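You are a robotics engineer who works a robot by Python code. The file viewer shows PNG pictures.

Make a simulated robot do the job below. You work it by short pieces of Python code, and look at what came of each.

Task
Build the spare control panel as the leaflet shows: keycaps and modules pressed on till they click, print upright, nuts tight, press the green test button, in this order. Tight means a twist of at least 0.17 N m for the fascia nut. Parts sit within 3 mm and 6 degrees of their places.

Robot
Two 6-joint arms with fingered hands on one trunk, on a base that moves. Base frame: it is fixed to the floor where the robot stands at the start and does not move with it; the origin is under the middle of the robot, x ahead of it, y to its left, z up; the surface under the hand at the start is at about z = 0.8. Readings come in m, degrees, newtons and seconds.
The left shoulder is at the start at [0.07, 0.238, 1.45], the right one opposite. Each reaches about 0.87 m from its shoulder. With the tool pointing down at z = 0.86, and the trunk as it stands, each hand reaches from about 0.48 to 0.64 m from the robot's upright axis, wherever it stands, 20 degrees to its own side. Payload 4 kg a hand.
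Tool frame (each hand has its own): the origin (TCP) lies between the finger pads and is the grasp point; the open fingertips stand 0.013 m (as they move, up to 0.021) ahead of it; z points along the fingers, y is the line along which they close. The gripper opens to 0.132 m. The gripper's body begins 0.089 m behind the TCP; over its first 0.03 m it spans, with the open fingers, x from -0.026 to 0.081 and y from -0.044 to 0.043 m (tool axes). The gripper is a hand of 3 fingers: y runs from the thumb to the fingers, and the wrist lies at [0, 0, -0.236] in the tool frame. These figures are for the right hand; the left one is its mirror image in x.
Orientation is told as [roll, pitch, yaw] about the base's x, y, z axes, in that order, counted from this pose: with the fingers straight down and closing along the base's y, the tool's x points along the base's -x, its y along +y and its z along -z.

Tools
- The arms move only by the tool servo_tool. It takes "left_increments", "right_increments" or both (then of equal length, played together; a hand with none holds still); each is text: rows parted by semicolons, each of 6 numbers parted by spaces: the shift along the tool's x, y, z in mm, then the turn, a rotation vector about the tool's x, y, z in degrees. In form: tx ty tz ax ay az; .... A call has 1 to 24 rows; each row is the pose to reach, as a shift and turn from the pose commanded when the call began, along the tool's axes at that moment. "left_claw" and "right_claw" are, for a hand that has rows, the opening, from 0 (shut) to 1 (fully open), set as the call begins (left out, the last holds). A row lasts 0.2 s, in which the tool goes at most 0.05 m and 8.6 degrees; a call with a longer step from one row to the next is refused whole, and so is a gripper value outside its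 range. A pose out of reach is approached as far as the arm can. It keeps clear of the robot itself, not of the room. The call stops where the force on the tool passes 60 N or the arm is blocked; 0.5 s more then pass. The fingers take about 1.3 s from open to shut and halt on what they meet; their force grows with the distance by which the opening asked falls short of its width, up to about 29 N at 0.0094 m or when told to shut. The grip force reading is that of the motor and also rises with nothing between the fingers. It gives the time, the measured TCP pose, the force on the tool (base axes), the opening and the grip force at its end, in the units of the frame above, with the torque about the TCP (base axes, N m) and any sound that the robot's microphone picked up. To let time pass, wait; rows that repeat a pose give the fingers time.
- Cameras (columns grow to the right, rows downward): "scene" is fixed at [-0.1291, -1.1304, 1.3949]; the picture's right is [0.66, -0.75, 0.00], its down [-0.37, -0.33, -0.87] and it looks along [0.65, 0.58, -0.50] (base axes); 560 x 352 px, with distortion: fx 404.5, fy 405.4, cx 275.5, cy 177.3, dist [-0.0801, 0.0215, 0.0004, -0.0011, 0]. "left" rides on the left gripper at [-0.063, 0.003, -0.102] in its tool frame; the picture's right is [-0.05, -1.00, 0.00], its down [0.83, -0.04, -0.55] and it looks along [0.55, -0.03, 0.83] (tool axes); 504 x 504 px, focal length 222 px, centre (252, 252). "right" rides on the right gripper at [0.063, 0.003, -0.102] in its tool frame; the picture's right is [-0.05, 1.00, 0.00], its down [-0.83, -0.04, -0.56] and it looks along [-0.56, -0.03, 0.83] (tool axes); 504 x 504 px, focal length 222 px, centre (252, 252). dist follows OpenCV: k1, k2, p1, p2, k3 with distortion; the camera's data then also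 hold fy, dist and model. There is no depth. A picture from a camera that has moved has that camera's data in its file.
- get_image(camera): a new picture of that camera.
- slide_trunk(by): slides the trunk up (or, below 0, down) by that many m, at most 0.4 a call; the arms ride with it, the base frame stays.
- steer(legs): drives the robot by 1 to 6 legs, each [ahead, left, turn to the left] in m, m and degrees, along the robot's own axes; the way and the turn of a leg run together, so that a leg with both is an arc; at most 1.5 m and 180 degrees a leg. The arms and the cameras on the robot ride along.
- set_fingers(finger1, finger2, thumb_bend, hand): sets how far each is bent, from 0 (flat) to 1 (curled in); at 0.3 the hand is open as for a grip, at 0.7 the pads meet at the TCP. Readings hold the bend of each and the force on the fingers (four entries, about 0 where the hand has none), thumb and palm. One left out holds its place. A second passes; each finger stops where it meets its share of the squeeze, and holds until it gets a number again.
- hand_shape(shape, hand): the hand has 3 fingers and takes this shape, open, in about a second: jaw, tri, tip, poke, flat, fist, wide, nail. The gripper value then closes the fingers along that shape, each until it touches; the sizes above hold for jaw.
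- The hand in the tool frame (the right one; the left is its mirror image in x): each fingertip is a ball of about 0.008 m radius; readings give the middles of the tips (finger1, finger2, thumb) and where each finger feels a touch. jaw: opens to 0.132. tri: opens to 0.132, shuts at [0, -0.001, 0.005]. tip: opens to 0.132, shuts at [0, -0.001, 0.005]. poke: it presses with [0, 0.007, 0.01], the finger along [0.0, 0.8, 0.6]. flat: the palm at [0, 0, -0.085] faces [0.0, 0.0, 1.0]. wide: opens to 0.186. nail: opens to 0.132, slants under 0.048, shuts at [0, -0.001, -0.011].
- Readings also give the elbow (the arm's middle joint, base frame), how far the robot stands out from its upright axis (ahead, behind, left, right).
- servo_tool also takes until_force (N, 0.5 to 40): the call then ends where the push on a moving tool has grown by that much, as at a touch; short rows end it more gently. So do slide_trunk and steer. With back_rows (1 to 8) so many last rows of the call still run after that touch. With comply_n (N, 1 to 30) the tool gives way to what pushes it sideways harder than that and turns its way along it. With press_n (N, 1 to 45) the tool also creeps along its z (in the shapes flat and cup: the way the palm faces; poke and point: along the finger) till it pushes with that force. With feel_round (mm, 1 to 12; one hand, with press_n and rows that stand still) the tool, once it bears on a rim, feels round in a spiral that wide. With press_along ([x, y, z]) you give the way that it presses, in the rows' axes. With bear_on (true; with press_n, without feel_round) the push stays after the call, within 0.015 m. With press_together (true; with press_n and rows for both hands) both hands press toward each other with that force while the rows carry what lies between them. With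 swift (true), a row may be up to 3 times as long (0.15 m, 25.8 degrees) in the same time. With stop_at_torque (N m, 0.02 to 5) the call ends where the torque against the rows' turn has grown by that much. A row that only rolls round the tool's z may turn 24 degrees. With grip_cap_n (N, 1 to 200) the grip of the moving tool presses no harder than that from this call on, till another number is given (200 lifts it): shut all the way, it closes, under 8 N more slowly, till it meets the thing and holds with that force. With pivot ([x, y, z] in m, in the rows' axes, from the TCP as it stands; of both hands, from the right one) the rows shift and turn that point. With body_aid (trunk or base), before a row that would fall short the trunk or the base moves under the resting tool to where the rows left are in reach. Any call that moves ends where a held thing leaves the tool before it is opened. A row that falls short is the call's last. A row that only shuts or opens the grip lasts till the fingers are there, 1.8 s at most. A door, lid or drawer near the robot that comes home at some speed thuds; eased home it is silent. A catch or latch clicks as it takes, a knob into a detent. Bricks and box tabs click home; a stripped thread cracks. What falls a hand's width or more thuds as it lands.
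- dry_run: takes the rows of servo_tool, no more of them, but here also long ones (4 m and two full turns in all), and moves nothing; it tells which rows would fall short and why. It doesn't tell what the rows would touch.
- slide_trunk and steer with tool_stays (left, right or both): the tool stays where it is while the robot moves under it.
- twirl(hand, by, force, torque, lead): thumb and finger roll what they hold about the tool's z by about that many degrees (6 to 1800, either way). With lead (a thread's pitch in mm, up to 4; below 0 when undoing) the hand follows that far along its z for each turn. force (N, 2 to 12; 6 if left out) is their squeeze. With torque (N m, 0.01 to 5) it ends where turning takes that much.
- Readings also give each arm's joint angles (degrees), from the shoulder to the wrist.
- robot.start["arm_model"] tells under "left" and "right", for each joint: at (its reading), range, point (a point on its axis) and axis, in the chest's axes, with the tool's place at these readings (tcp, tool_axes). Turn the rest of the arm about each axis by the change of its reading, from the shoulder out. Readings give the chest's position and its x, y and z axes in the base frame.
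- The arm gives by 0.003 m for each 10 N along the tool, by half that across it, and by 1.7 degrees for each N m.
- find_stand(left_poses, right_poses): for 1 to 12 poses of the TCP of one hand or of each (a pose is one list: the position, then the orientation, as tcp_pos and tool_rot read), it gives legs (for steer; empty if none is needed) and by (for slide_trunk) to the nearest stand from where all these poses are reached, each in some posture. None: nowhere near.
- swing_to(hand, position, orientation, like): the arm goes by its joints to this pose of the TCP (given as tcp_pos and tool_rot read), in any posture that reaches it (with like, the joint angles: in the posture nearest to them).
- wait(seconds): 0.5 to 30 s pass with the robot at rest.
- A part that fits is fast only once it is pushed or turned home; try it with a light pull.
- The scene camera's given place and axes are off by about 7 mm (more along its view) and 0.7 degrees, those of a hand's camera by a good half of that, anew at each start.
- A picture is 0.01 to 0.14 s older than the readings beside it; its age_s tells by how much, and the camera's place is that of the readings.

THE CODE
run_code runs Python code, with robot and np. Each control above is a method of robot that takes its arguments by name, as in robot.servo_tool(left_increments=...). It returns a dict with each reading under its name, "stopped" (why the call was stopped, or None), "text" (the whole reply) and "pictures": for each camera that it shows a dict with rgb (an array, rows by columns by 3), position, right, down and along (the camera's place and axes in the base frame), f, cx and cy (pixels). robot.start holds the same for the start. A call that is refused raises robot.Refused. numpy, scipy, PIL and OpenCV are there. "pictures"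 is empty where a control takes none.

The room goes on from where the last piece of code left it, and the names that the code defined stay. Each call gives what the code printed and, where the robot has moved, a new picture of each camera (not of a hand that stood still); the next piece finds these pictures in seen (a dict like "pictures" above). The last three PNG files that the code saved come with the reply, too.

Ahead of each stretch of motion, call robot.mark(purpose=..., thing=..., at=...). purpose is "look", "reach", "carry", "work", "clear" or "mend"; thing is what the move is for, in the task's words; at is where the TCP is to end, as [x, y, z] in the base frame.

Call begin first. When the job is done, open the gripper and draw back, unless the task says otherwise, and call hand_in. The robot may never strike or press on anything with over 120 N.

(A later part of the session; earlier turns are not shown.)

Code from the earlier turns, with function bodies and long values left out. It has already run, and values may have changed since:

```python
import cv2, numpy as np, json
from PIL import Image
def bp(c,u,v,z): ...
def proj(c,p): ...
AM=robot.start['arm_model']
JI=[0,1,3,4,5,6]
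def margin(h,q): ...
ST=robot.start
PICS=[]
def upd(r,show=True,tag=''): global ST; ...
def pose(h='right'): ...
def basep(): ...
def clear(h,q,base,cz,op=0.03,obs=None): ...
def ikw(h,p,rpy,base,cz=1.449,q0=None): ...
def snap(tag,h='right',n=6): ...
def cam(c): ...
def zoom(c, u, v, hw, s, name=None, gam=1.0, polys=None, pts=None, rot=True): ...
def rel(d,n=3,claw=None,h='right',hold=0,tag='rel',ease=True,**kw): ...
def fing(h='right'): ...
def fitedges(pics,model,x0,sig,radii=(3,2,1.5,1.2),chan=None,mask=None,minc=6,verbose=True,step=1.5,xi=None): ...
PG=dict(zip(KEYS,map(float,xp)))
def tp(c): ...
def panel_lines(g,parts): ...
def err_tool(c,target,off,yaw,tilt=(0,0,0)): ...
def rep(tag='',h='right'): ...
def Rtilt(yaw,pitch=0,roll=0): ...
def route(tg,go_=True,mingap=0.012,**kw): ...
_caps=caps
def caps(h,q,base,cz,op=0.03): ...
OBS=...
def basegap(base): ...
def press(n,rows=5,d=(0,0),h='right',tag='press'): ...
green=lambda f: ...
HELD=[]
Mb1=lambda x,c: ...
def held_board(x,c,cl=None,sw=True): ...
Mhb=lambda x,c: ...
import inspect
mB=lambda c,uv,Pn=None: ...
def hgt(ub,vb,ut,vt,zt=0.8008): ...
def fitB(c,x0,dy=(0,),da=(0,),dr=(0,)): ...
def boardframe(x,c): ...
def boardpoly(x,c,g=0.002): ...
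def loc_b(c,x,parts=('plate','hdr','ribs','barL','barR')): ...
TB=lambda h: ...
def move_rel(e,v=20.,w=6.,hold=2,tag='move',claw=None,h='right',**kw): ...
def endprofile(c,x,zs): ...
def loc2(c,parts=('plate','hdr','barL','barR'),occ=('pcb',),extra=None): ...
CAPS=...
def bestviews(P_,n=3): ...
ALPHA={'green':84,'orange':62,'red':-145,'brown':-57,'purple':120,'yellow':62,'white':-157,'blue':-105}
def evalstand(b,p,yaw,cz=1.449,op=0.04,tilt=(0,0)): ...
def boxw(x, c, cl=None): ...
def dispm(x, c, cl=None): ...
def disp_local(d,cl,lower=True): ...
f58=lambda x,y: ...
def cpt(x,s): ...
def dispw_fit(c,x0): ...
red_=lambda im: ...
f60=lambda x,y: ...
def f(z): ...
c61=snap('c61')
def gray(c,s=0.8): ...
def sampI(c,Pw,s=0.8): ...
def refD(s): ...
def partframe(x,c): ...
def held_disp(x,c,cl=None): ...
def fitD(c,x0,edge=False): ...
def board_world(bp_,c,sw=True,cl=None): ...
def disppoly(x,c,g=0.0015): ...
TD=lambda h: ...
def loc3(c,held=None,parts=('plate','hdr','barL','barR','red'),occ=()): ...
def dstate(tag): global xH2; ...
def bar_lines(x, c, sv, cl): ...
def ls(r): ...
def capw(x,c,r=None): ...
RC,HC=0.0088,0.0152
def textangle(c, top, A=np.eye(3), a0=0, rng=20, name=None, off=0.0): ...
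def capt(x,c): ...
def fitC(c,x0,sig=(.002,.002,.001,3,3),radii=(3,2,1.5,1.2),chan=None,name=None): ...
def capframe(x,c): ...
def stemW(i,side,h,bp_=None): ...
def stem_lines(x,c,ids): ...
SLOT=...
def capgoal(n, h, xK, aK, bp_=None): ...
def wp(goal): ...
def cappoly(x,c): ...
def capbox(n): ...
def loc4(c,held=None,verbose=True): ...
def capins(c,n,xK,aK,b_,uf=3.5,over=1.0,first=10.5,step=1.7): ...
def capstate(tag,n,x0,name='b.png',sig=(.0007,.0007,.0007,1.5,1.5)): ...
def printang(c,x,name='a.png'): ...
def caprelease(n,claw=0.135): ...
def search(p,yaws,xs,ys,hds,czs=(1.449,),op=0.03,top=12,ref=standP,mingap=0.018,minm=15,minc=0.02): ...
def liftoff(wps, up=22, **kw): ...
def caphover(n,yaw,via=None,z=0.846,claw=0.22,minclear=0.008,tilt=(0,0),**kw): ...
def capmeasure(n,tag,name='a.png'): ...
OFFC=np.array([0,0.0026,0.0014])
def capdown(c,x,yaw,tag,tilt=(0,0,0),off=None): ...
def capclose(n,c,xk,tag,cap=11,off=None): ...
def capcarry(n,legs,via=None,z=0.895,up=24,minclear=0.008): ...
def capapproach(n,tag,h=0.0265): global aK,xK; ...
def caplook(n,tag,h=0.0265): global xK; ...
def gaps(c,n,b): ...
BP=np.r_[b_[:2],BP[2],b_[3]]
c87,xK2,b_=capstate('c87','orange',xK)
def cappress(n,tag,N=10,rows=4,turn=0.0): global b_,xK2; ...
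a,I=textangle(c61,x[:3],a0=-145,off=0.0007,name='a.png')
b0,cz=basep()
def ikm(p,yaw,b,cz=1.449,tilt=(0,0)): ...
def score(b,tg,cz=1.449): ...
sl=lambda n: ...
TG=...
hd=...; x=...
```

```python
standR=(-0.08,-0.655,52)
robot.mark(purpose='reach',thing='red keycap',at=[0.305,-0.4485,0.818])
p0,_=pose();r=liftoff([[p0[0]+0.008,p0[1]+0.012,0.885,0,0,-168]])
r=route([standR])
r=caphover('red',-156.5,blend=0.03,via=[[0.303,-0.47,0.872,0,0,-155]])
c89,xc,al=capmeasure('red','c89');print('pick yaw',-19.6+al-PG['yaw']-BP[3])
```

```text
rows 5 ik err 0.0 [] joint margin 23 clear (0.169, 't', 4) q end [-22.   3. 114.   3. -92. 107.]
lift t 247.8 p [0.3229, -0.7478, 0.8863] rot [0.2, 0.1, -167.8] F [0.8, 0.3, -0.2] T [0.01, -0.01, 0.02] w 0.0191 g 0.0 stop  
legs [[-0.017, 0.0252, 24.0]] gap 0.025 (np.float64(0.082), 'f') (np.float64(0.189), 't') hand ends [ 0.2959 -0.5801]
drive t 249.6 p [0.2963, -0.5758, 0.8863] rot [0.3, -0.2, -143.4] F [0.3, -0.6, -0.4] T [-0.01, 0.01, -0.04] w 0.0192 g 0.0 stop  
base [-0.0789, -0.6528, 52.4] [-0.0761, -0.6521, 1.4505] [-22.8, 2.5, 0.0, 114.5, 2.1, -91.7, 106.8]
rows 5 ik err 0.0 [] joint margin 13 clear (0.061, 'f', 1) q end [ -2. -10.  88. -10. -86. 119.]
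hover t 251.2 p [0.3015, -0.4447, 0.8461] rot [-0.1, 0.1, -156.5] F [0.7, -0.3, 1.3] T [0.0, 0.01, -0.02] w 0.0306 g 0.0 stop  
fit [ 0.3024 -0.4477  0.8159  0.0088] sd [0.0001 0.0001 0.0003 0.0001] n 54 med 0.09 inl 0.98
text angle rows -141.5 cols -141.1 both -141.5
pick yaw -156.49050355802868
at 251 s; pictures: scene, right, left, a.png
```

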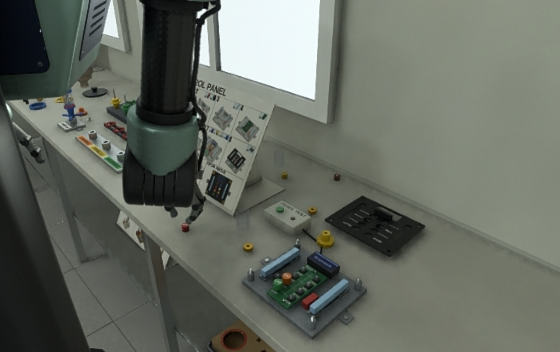

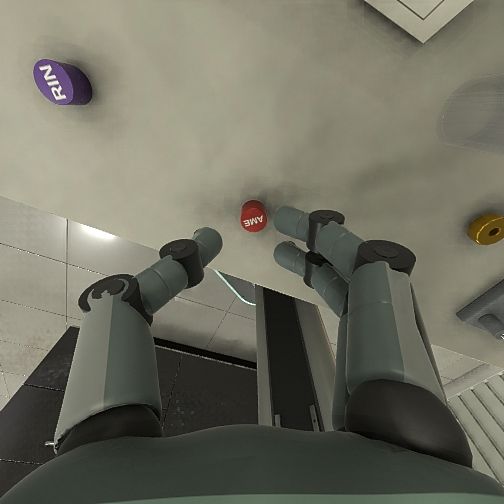

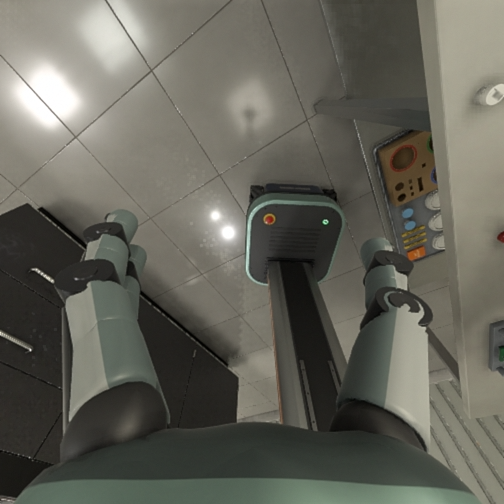

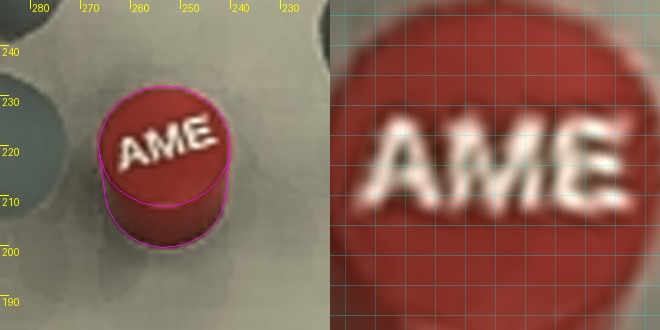

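```python
def capclose(n,c,xk,tag,cap=11,off=None):
    off=OFFC if off is None else off
    d=(xk[:3]-off)*1000;d[np.abs(d)<0.6]=0;print('shift',d.round(2))
    r=rel(d,n=1,claw=0.02,hold=4,tag='close',grip_cap_n=cap);fing()
    c2=snap(tag);x=fitC(c2,np.r_[off+[0,-0.0005,-0.0003],xk[3]+1.0,xk[4]],name='b.png',sig=(.001,.0015,.0007,2,2),radii=(4,3,2,1.5,1.2))
    o,A=capframe(x,c2);a,I=textangle(c2,o,A,a0=ALPHA[n]-ST['right_tool_rot'][2],name='a.png',off=0.0007,rng=15)
    HELD[:]=[(np.array([0,0.003,0.005]),np.array([0,0.003,0.007]),0.009)];return c2,x,a
OFFC=np.array([0,0.0022,0.0013])
c90,xk=capdown(c89,xc,-160,'c90')
c91,xK,aK=capclose('red',c90,xk,'c91');print('place yaw',PG['yaw']+BP[3]-aK)
```

```text
down [-0.31  0.99 28.93 -0.1  -0.1   3.5 ]
down t 252.4 p [0.3036, -0.4464, 0.8153] rot [0.1, 0.2, -160.0] F [-0.6, 0.7, 0.2] T [-0.01, -0.01, -0.02] w 0.0306 g 0.1 stop  
cap [-0.31  1.35 -0.01] [0.09 0.01] n 102 med 0.09
shift [ 0.   -0.85 -1.31]
close t 253.9 p [0.3039, -0.4452, 0.8187] rot [0.1, 0.2, -160.0] F [0.5, -0.8, 0.2] T [0.01, 0.01, 0.02] w 0.0102 g 7.5 stop  {'right_mean force': [0.07, 0.03, 0.09], 'right_touch': [[0.0067, 0.0086, 0.005], [-0.0062, 0.0064, 0.0055], [0.0016, -0.0072, 0.0046]]}
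tips [[0.0125, 0.0124, 0.0055], [-0.0115, 0.0111, 0.0056], [-0.0002, -0.0142, 0.0038]] bend [0.67, 0.68, 0.66] ff [1.8, 2.0, 0.0, 0.0, 4.0, 0.0]
cap [1.39 1.35 1.19] [ 0.21 -1.48] n 51 med 0.1
text angle rows 16.8 cols 21.9 both 17.1
place yaw -21.65919185919865
at 254 s; pictures: scene, right, b.png, a.png
```

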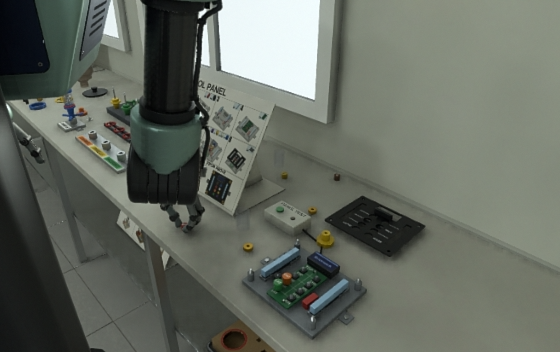

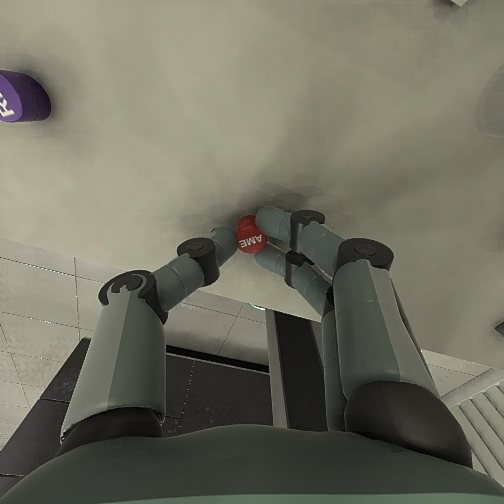

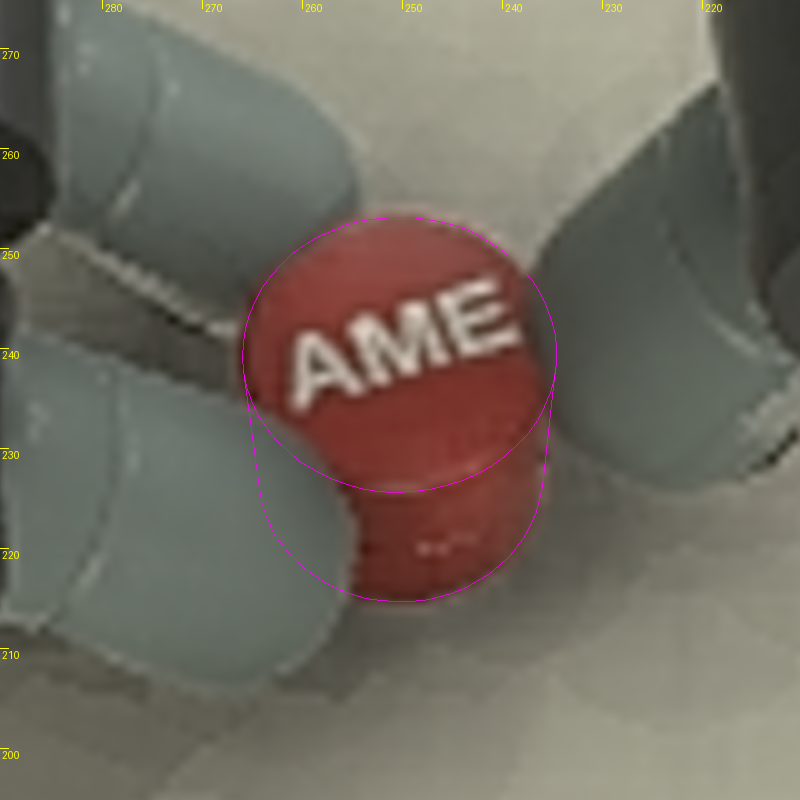

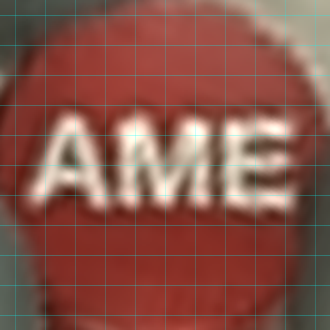

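```python
def capdirect(n,tag,via=None,z=0.878,up=24,minclear=0.008):
    W=wp(capgoal(n,0.027,xK*[1,1,1,0,0]+[0,0,0,1.5,0.3],aK));robot.mark(purpose='carry',thing=n+' keycap',at=[float(W[0]),float(W[1]),0.8435]);print(W.round(3))
    Wz=W.copy();Wz[2]=z
    r=liftoff((via or [])+[Wz,W],up=up,op=0.012,blend=0.012,hold=2,tag='carry',minclear=minclear);fing()
    return caplook2(n,tag)
def caplook2(n,tag,h=0.0265):
    global xK,aK
    c=snap(tag);xK=fitC(c,xK,radii=(3,2,1.5,1.2),sig=(.0008,.0008,.0007,2,2),name='b.png');o,A=capframe(xK,c);aK,_=textangle(c,o,A,a0=aK,off=0.0007,rng=15,name='a.png')
    b=loc4(c,cappoly(xK,c));print('err',err_tool(c,*capgoal(n,h,xK,aK,b)).round(2));gaps(c,n,b);return c,b
c92,b_=capdirect('red','c92',via=[[0.31,-0.49,0.875,0,0,-140]])
zoom(c92,250,200,(150,130),3.3,polys=panel_lines(PG,c92['parts'])+board_world(b_,c92),name='c.png',gam=0.8)
```

```text
[  0.342  -0.763   0.856   1.5    -0.3   -21.663]
rows 22 ik err 0.0 [] joint margin 13 clear (0.043, 'f', 9) q end [-49.  45. 112.  33. -57.   2.]
carry t 259.1 p [0.3428, -0.7639, 0.8558] rot [1.4, -0.1, -21.5] F [-0.2, -0.4, -0.5] T [-0.05, 0.0, 0.0] w 0.0093 g 8.6 stop  {'right_mean force': [0.11, 0.0, -0.27], 'right_touch': [[0.0082, 0.0078, 0.0052], [-0.006, 0.0065, 0.0042], [0.0017, -0.007, 0.0033]]}
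tips [[0.0126, 0.0121, 0.0052], [-0.0121, 0.0085, 0.0043], [0.0004, -0.012, 0.0036]] bend [0.68, 0.69, 0.67] ff [5.0, 4.1, 0.0, 0.0, 6.7, 0.0]
cap [1.46 1.69 1.19] [ 1.58 -0.57] n 42 med 0.12
text angle rows 16.9 cols 17.5 both 16.9
loc dp [1.1  0.4  0.21] [ 0.24  0.17 -0.04] n 556 med 0.26
board [-0.2   0.24  0.04] 0.31
err [ 1.87 -0.63  0.32 -0.02  0.42 -0.02]
finger gaps [('orange', 0, 4.3), ('brown', 1, -2.1)] ball heights [26.1 26.6 26.9]
at 259 s; pictures: scene, right, b.png, a.png, c.png
```

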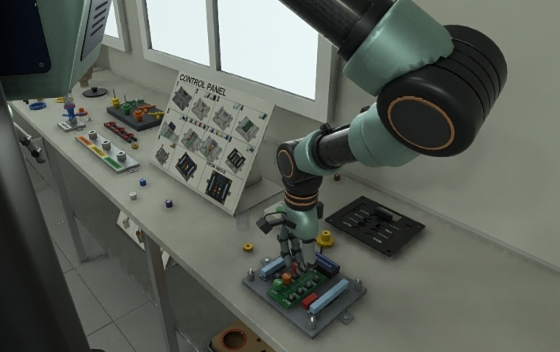

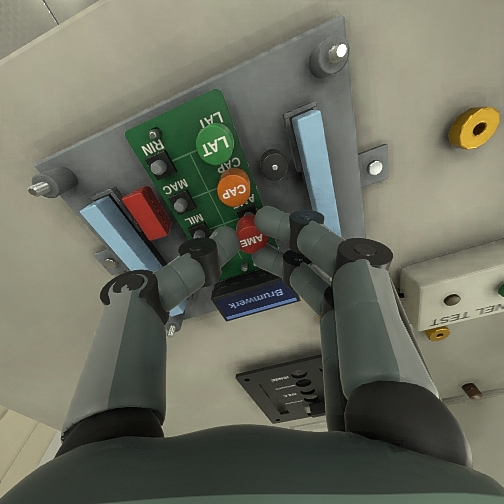

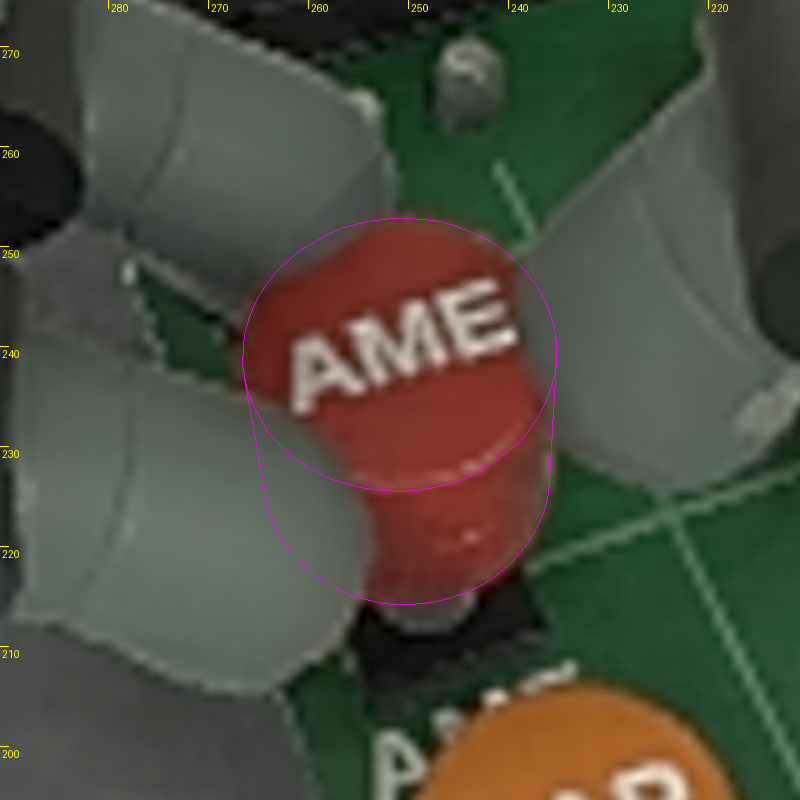

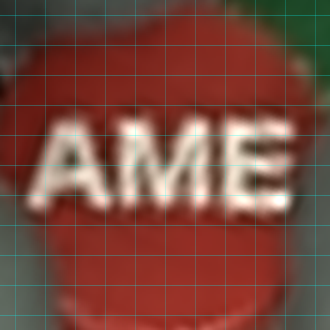

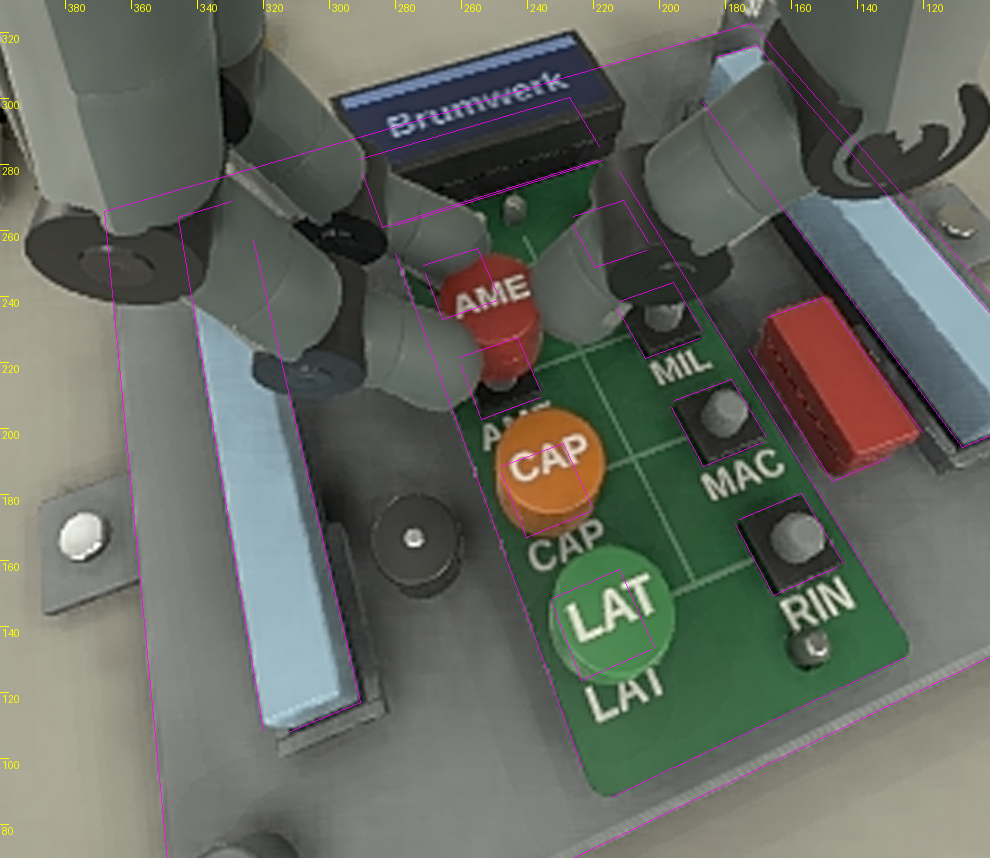

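```python
def capins(c,n,xK,aK,b_,uf=3.5,over=1.0,step=1.7,h='right'):
    t,off,yaw,tilt=capgoal(n,0.0148,xK,aK,b_);p,Rm=tp(c);hb=((p+Rm@off)[2]-t[2])*1000
    lat=np.linalg.norm(err_tool(c,t+[0,0,hb/1000],off,yaw,tilt)[:2])
    hs=([hb-0.6] if lat>1.0 else [])+list(np.linspace(min(10.5,hb-0.8),-over,8))
    rows=[err_tool(c,t+[0,0,z/1000],off,yaw,tilt) for z in hs];print('height',round(hb,1),'first',rows[0].round(2))
    r=robot.servo_tool(right_increments=';'.join(' '.join('%.2f'%z for z in x) for x in rows),until_force=uf);upd(r,False);rep('insert','right');return r
r=capins(c92,'red',xK,aK,b_)
c93,xK2,b_=capstate('c93','red',xK);a=printang(c93,xK2)
```

```text
height 12.0 first [ 1.87 -0.64  0.6  -0.02  0.42 -0.02]
insert t 261.5 p [0.3423, -0.764, 0.8449] rot [1.7, 0.4, -21.7] F [-0.8, -0.7, 1.7] T [0.01, -0.02, -0.01] w 0.0098 g 11.3 stop stopped in row 9 (right hand): the force on the tool changed by as much as  {'right_touch': [[0.007, 0.0082, 0.005], [-0.0056, 0.0072, 0.0048], [0.0012, -0.0058, 0.0034]]}
cap [1.44 2.06 0.74] [ 2.19 -0.1 ] n 42 med 0.09
loc dp [0.06 0.28 0.26] [0.11 0.07 0.08] n 545 med 0.26
board [ 0.02  0.15 -0.1 ] 0.18
top-stem [ 0.33  0.16 31.64] foot-stem [ 0.2   0.09 16.44] tilt [0.5 0.3] tool axes [-0.02  0.66]
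text angle rows 0.8 cols 4.4 both 1.1
at 262 s; pictures: scene, right, b.png, a.png
```

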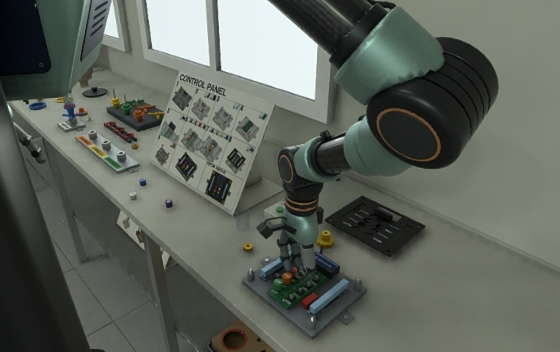

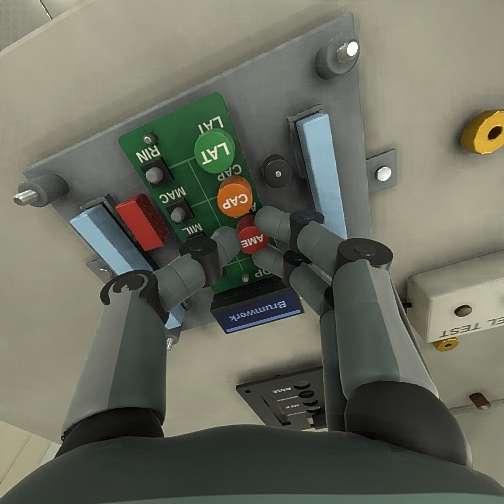

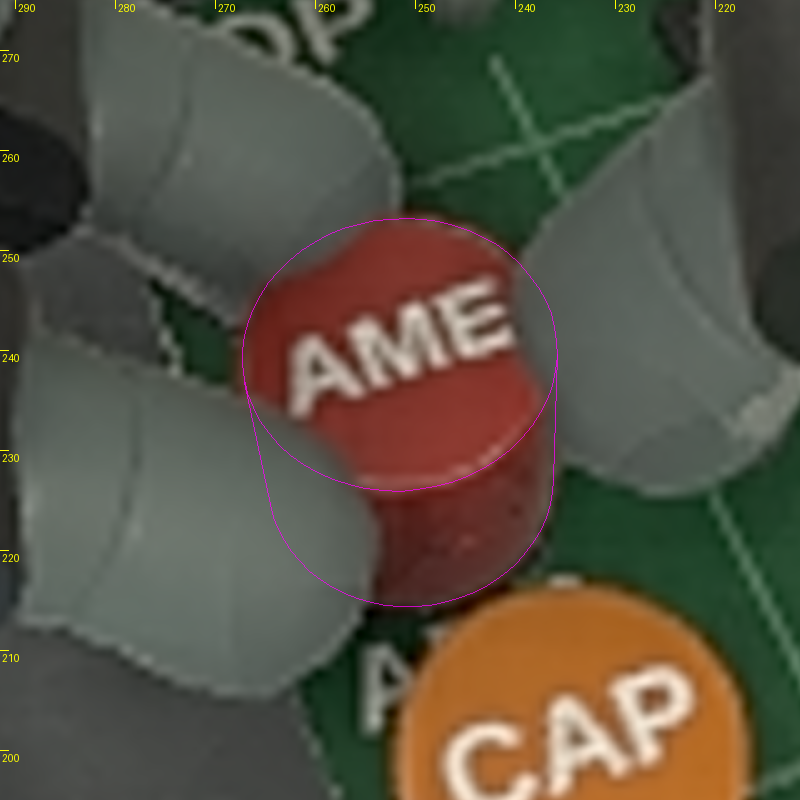

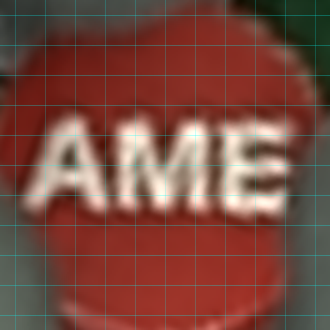

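```python
hd,a=cappress('red','c94')
if hd=='snap' and abs(a)<4: r=caprelease('red')
```

```text
press t 262.5 p [0.3414, -0.7638, 0.8449] rot [1.6, 0.2, -21.4] F [0.2, -1.3, 9.1] T [0.04, 0.01, 0.03] w 0.0098 g 11.1 stop  {'right_mean force': [0.99, -1.47, 6.32], 'right_touch': [[0.008, 0.0079, 0.0052], [-0.0055, 0.0066, 0.0053], [0.0014, -0.0068, 0.0045]]}
tips [[0.0126, 0.0121, 0.0052], [-0.0115, 0.0088, 0.0046], [0.0003, -0.0118, 0.003]] bend [0.68, 0.69, 0.67] ff [7.1, 6.0, 0.0, 0.1, 11.7, 0.0]
cap [ 1.44  2.21 -0.  ] [ 2.97 -0.38] n 40 med 0.16
loc dp [ 0.32  0.62 -1.02] [ 0.24  0.12 -0.08] n 542 med 0.27
board [-0.    0.24 -0.07] 0.28
top-stem [-0.26  0.66 31.11] foot-stem [-0.36  0.35 15.91] tilt [0.4 1.1] tool axes [0.56 0.73]
text angle rows 0.4 cols 3.4 both 0.7
at 263 s; pictures: scene, b.png, a.png
```

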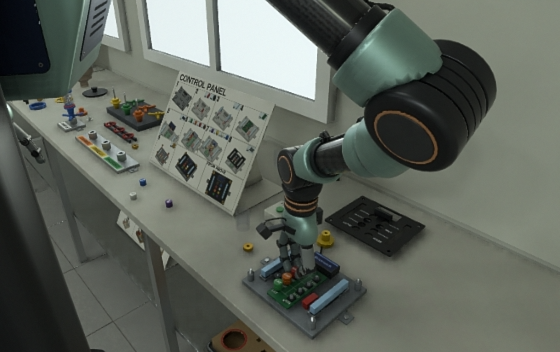

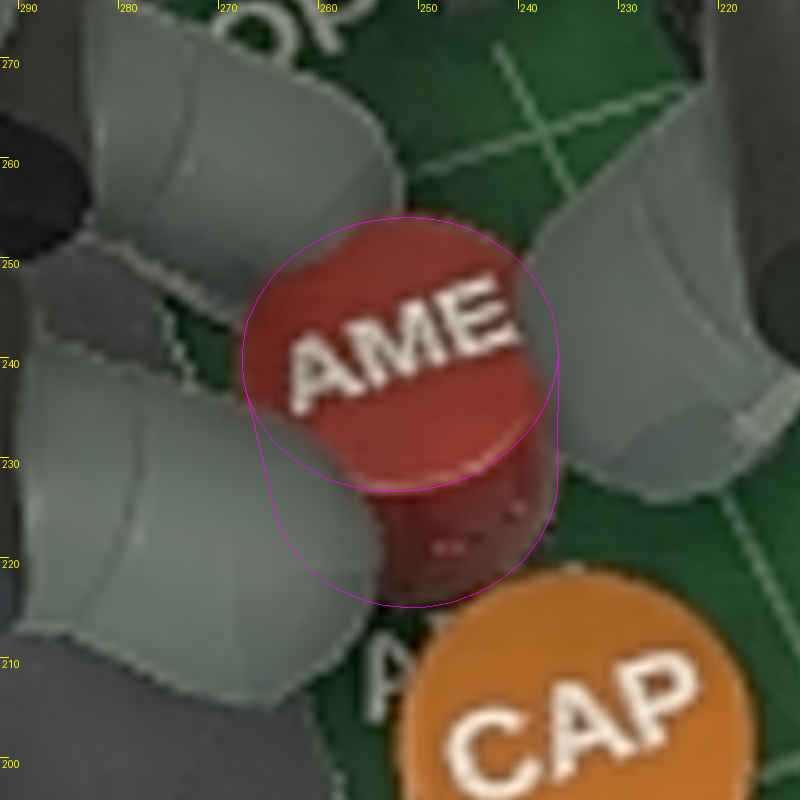

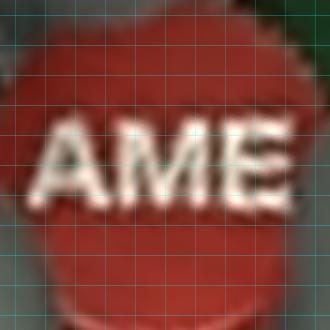

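```python
r=press(13,rows=4,d=(-0.3,-0.4));fing()
c95,xK2,b_=capstate('c95','red',xK2);a=printang(c95,xK2)
if r.get('heard')=='snap' and abs(a)<4: r=caprelease('red')
```

```text
press t 263.5 p [0.3408, -0.7645, 0.8435] rot [1.7, 0.2, -21.4] F [1.7, -1.4, 13.1] T [0.05, -0.04, 0.0] w 0.0103 g 10.6 stop  {'right_mean force': [0.66, -2.34, 10.67], 'right_touch': [[0.0083, 0.0085, 0.0046], [-0.0069, 0.0066, 0.0055], [0.0008, -0.0064, 0.0031]], 'heard': 'snap'}
tips [[0.0126, 0.0121, 0.0052], [-0.0115, 0.0088, 0.0046], [-0.0001, -0.013, 0.0025]] bend [0.68, 0.7, 0.67] ff [7.5, 6.6, 0.1, 0.0, 12.4, 0.0]
cap [ 1.4  2.  -0.6] [ 2.62 -0.11] n 45 med 0.17
loc dp [ 1.03  0.9  -0.94] [ 0.22  0.14 -0.1 ] n 542 med 0.26
board [-0.01  0.22 -0.02] 0.26
top-stem [-0.13  0.04 30.39] foot-stem [-0.26 -0.13 15.19] tilt [0.5 0.6] tool axes [0.32 0.29]
text angle rows 0.9 cols -0.8 both 0.7
release t 264.4 p [0.3404, -0.764, 0.8436] rot [1.6, 0.4, -21.6] F [0.0, -0.1, -0.8] T [0.03, 0.01, -0.02] w 0.0141 g 0.0 stop  
tips [[0.0116, 0.0151, 0.0048], [-0.0123, 0.0118, 0.0048], [-0.0003, -0.0155, 0.0039]] bend [0.66, 0.67, 0.65] ff [0.0, 0.2, 0.0, 0.1, 0.1, 0.0]
at 264 s; pictures: scene, right, b.png, a.png
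```

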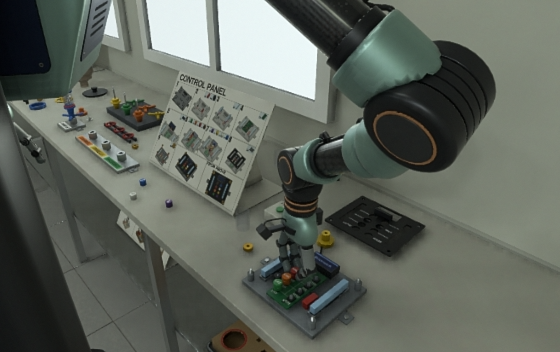

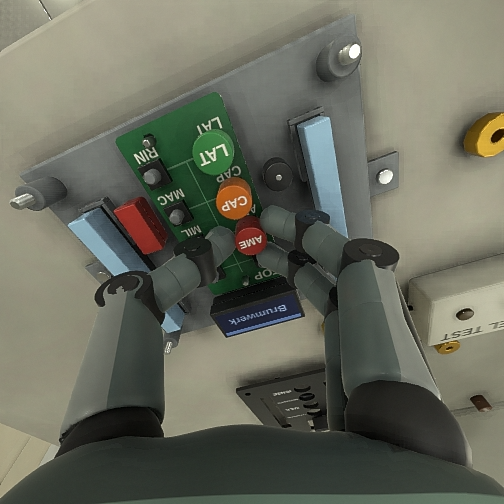

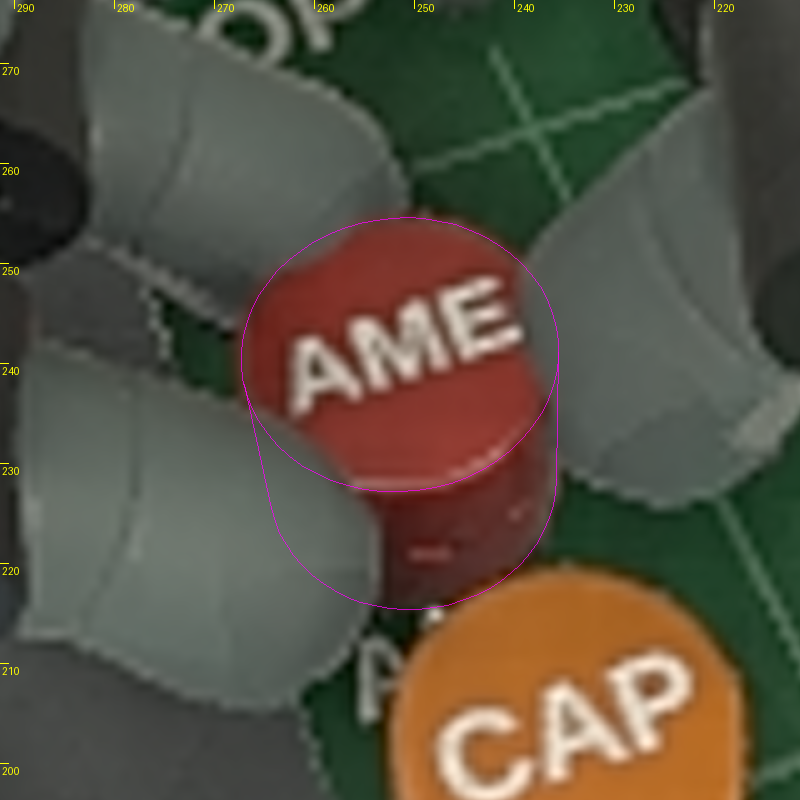

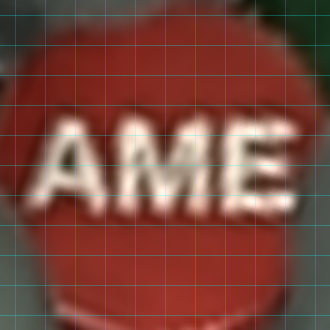

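```python
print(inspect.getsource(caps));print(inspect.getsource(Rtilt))
pb=[c for c in PICS if c['tag'] in('grip_red','over_red','look_red','c61','c92','c93','c76')]
ims=[]
for c in pb:
    uv=proj(cam(c),np.array([0.75,-0.579,0.81]))[0];print(c['tag'],uv.round(1))
x=fitedges(pb,capw,[0.752,-0.579,0.816,RC],[.004,.004,.0003,.0001],radii=(4,3,2,1.5,1.2),mask=mB);CAPS['brown']=tuple(x[:2])
for c in pb:
    uv=proj(cam(c),x[:3])[0];ims.append(np.array(zoom(c,uv[0],uv[1],25,5,polys=capw(x,c),gam=0.7)))
Image.fromarray(np.hstack(ims)).save('a.png')
for c in pb[:3]: a,I=textangle(c,x[:3],a0=-57,off=0.0007)
m=(OBS[:,0]>0.72)&(abs(OBS[:,1]+0.58)<0.2);Q=OBS[m]
import matplotlib;matplotlib.use('Agg')
```

```text
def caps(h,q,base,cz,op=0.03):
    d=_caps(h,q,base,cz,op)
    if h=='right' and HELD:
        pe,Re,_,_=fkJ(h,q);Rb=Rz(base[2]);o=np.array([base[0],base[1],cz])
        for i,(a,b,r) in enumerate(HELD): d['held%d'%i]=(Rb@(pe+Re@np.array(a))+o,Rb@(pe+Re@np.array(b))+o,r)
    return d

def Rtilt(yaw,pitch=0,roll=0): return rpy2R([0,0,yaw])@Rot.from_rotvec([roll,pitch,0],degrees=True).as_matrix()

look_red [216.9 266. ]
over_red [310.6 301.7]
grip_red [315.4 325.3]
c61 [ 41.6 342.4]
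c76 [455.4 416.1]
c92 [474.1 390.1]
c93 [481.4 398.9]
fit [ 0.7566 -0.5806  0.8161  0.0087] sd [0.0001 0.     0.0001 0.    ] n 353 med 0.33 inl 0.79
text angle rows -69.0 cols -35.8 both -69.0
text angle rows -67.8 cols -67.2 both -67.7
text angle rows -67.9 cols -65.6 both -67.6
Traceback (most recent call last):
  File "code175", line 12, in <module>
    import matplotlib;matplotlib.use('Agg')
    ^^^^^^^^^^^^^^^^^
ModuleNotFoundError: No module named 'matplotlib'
at 264 s; pictures: a.png
```

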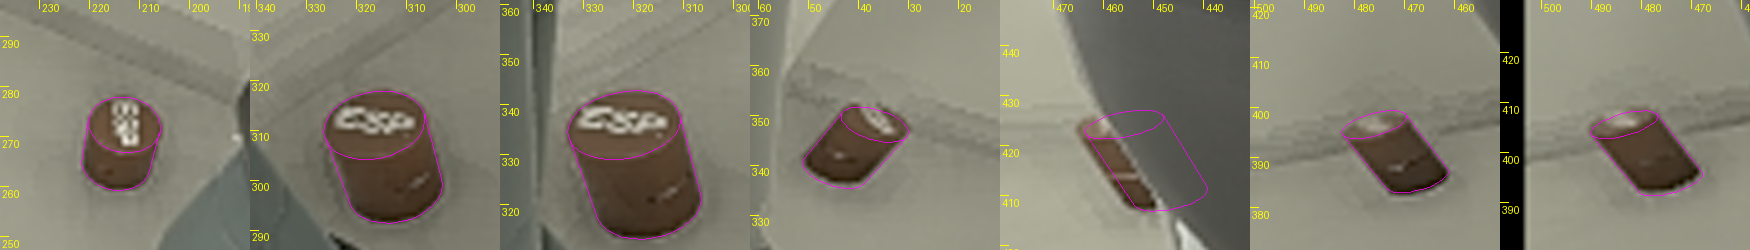

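```python
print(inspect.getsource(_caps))
T={c['tag']:c for c in PICS}
ims=[]
for t in ('look_red','grip_red','c61','c93'):
    c=T[t];uv=proj(cam(c),np.array([0.79,-0.58,0.82]))[0]
    wl=lambda d,z:[[0.80+0.0755*(y+0.585)+d,y,z] for y in np.linspace(-0.75,-0.45,7)]
    ims.append(np.array(zoom(c,np.clip(uv[0],80,424),np.clip(uv[1],80,424),80,3,polys=[wl(0,0.8008),wl(0,0.83)],gam=1.0)))
Image.fromarray(np.vstack([np.hstack(ims[:2]),np.hstack(ims[2:])])).save('a.png')
print(np.unique(Q[:,0].round(2)),Q[(Q[:,0]<0.785)].min(0),Q[(Q[:,0]<0.785)].max(0))
```

```text
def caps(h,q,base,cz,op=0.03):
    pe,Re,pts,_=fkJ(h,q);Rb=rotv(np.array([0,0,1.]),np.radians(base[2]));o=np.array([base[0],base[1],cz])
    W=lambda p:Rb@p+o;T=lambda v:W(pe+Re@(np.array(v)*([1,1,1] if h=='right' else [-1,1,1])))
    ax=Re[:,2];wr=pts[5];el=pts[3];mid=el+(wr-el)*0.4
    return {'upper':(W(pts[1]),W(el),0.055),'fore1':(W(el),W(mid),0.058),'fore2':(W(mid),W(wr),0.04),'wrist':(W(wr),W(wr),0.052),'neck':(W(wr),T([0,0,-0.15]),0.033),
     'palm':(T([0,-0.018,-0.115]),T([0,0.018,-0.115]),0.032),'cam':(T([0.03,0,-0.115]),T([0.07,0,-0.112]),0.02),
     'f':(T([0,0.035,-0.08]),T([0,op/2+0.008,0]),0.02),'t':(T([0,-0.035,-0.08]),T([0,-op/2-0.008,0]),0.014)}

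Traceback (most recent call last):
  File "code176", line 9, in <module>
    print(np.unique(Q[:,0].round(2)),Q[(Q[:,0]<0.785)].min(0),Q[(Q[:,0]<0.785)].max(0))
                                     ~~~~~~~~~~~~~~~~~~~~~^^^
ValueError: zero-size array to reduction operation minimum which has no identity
at 264 s; pictures: a.png
```

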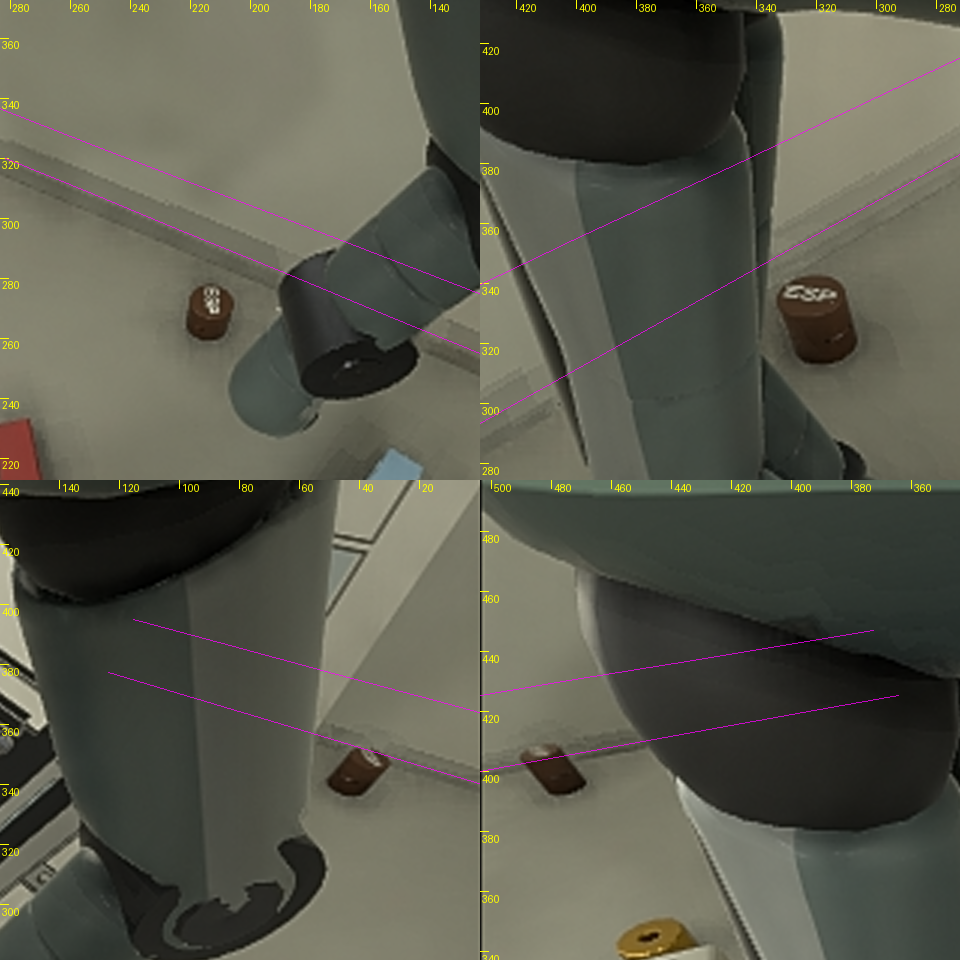

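```python
def tool_ray_x(c,u,v,x):
    p,Rm=tp(c);k=cam(c);o=Rm.T@(k['position']-p);d=Rm.T@(bp(k,u,v,k['position'][2]-0.05)-k['position']);return o+d*(x-o[0])/d[0]
c=T['c76'];I1=zoom(c,360,300,(100,130),4,gam=0.6,rot=False);c2=T['c80'];I2=zoom(c2,350,300,(100,130),4,gam=0.6,rot=False)
Image.fromarray(np.hstack([np.array(I1),np.array(I2)])).save('a.png');print(c['tips'],c2['tips'])
```

```text
[[ 0.0119  0.0223  0.0052]
 [-0.0123  0.0223  0.005 ]
 [-0.0007 -0.0231  0.0037]] [[ 0.0123  0.0126  0.0043]
 [-0.0128  0.0111  0.0043]
 [ 0.     -0.0116  0.0035]]
at 264 s; pictures: a.png
```

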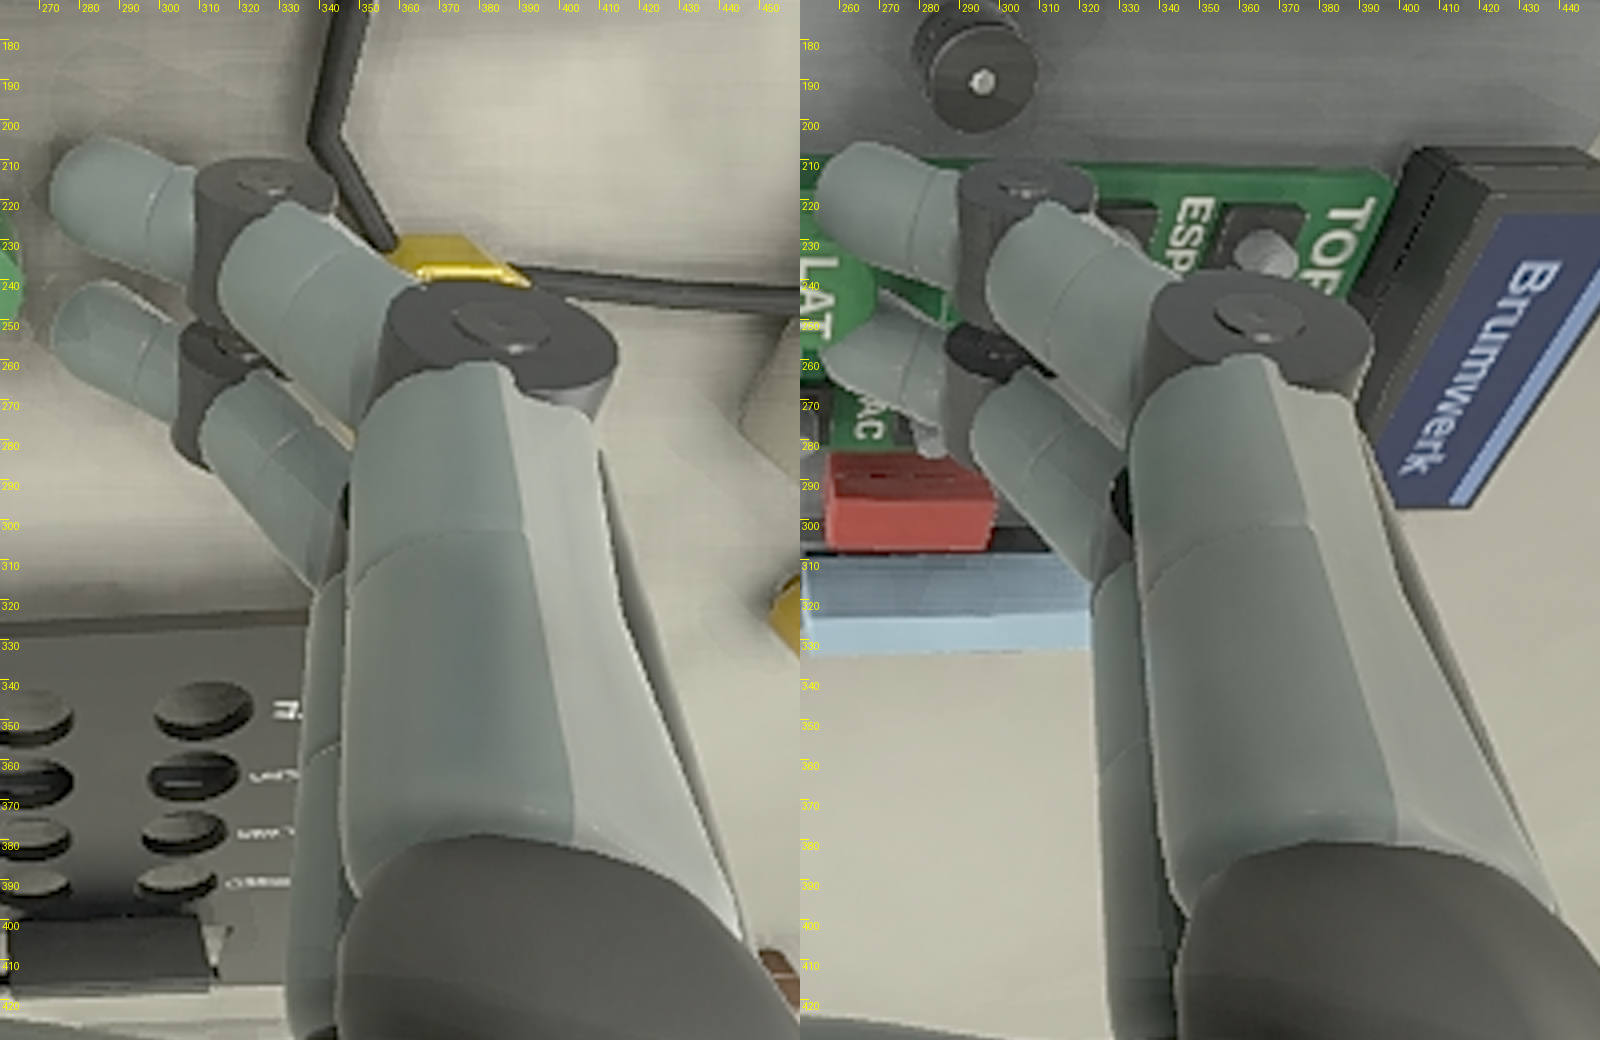

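```python
for nm,cc,pts in (('open',c,{'J1c':(326.5,215.5),'J1out':(344.2,218),'J1in':(309,215),'J2c':(385.5,253),'J2out':(414.7,259),'J2in':(356.5,248),'prox':(416,325),'prox2':(445,405),'J1b':(318.5,258)}),('shut',c2,{'J1c':(307,215.5),'J2c':(365,252),'J2out':(393.5,257)})):
    for k_,(u,v) in pts.items():
        print(nm,k_,[(tool_ray_x(cc,u,v,x)*1000).round(1).tolist() for x in ((0.020,0.022,0.024) if k_!='J1b' else (-0.004,-0.002,0))])
```

```text
open J1c [[20.0, 37.6, -11.8], [22.0, 36.1, -16.1], [24.0, 34.6, -20.3]]
open J1out [[20.0, 44.4, -15.4], [22.0, 42.6, -19.5], [24.0, 40.9, -23.5]]
open J1in [[20.0, 29.9, -10.3], [22.0, 28.8, -14.6], [24.0, 27.6, -18.9]]
open J2c [[20.0, 48.3, -43.8], [22.0, 46.4, -46.6], [24.0, 44.4, -49.4]]
open J2out [[20.0, 55.6, -47.9], [22.0, 53.3, -50.5], [24.0, 51.0, -53.1]]
open J2in [[20.0, 40.1, -39.9], [22.0, 38.6, -42.8], [24.0, 37.0, -45.8]]
open prox [[20.0, 40.6, -72.9], [22.0, 39.0, -74.4], [24.0, 37.4, -75.9]]
open prox2 [[20.0, 35.5, -89.1], [22.0, 34.1, -89.9], [24.0, 32.8, -90.6]]
open J1b [[-4.0, 36.6, -11.8], [-2.0, 35.7, -14.5], [0.0, 34.7, -17.3]]
shut J1c [[20.0, 28.9, -10.7], [22.0, 27.8, -15.0], [24.0, 26.7, -19.3]]
shut J2c [[20.0, 42.0, -42.6], [22.0, 40.3, -45.4], [24.0, 38.6, -48.3]]
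shut J2out [[20.0, 49.7, -46.3], [22.0, 47.7, -48.9], [24.0, 45.7, -51.6]]
at 264 s; pictures: none, as the robot has not moved
```

```python
def search2(p,R,xs,ys,hds,czs,op=0.025,top=15,ref=None,mingap=0.012,minm=12,minel=28,nowall=True):
    out=[];qL=np.array(ST['left_joint angles']);b0,cz0=basep();ref=b0 if ref is None else ref
    obs=OBS[OBS[:,0]<0.775+0.0755*(OBS[:,1]+0.585)] if nowall else OBS
    for x in xs:
      for y in ys:
        for hd in hds:
            b=np.array([x,y,hd],float);g=basegap(b)
            if g<mingap: continue
            for cz in czs:
                q,e=ikw('right',np.array(p),R,b,cz)
                if e>1 or margin('right',q)<minm or q[3]<minel: continue
                c=clear('right',q,b,cz,op,obs);cl=clear('left',qL,b,cz,0.13)
                cost=np.hypot(x-ref[0],y-ref[1])+abs(hd-ref[2])*0.004+abs(cz-1.449)*2
                out.append((round(float(cost),3),(x,y,hd),cz,round(margin('right',q)),(float(c[0]),c[1]),round(float(cl[0]),2),round(float(g),3),q[JI].round().astype(int).tolist()))
    out.sort(key=lambda t:t[0])
    for o in out[:top]: print(o)
    return out
ALPHA['brown']=-68
RB=Rtilt(-92,roll=-7)
_=search2([0.755,-0.5806,0.818],RB,(-0.055,-0.04,-0.025,-0.01,0.005),(-0.66,-0.6,-0.54,-0.48),(45,52,58,65,72),(1.449,1.40,1.36,1.32))
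```

```text
(0.163, (0.005, -0.66, 72), 1.449, 33, (0.101, 'fore2'), 0.44, 0.025, [7, 45, 35, 50, -53, 34])
(0.166, (-0.01, -0.6, 72), 1.449, 27, (0.089, 'fore2'), 0.46, 0.044, [3, 48, 29, 60, -50, 24])
(0.178, (0.005, -0.6, 72), 1.449, 37, (0.099, 'fore2'), 0.44, 0.029, [-5, 49, 39, 61, -50, 32])
(0.191, (0.005, -0.54, 65), 1.449, 36, (0.091, 'fore2'), 0.39, 0.014, [0, 47, 38, 57, -52, 26])
(0.196, (-0.025, -0.6, 58), 1.4, 31, (0.087, 'fore2'), 0.34, 0.023, [24, 40, 33, 36, -62, 26])
(0.203, (-0.025, -0.66, 65), 1.4, 31, (0.095, 'fore2'), 0.39, 0.035, [21, 43, 33, 39, -62, 31])
(0.211, (-0.01, -0.54, 72), 1.449, 27, (0.082, 'fore1'), 0.46, 0.036, [-5, 51, 29, 71, -47, 18])
(0.214, (-0.04, -0.6, 65), 1.4, 27, (0.083, 'fore1'), 0.41, 0.054, [17, 47, 29, 47, -59, 24])
(0.216, (-0.04, -0.66, 72), 1.4, 26, (0.09, 'fore2'), 0.47, 0.07, [14, 49, 28, 51, -58, 28])
(0.218, (-0.01, -0.66, 65), 1.4, 40, (0.102, 'fore2'), 0.38, 0.02, [14, 44, 42, 41, -64, 36])
(0.219, (0.005, -0.54, 72), 1.449, 37, (0.093, 'fore2'), 0.45, 0.021, [-13, 52, 39, 71, -46, 26])
(0.224, (-0.025, -0.6, 65), 1.4, 38, (0.093, 'fore2'), 0.4, 0.039, [9, 48, 40, 50, -60, 30])
(0.224, (-0.025, -0.54, 52), 1.4, 28, (0.074, 'fore1'), 0.3, 0.017, [28, 38, 30, 34, -62, 20])
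(0.231, (-0.025, -0.66, 72), 1.4, 37, (0.1, 'fore2'), 0.45, 0.055, [5, 51, 39, 54, -59, 35])
(0.236, (-0.01, -0.6, 65), 1.4, 46, (0.1, 'fore2'), 0.38, 0.024, [3, 49, 48, 51, -61, 35])
at 264 s; pictures: none, as the robot has not moved
```

```python
standB=(0.003,-0.61,71)
robot.mark(purpose='reach',thing='brown keycap',at=[0.754,-0.5806,0.818])
p0,_=pose();r=liftoff([[p0[0]+0.03,p0[1]+0.0,0.90,0,0,-45]])
route([standB],go_=False)
```

```text
rows 7 ik err 0.0 [] joint margin 12 clear (0.167, 'f', 0) q end [-54.  65. 117.  42. -52.  38.]
lift t 266.3 p [0.3714, -0.7631, 0.8999] rot [0.1, 0.0, -45.0] F [0.3, -0.6, 0.0] T [0.0, 0.02, 0.02] w 0.0195 g 0.1 stop  
legs [[0.0776, -0.0508, 18.7]] gap 0.027 (np.float64(0.03), 'f') (np.float64(0.367), 't') hand ends [ 0.4638 -0.5692]
at 266 s; pictures: scene, right
```

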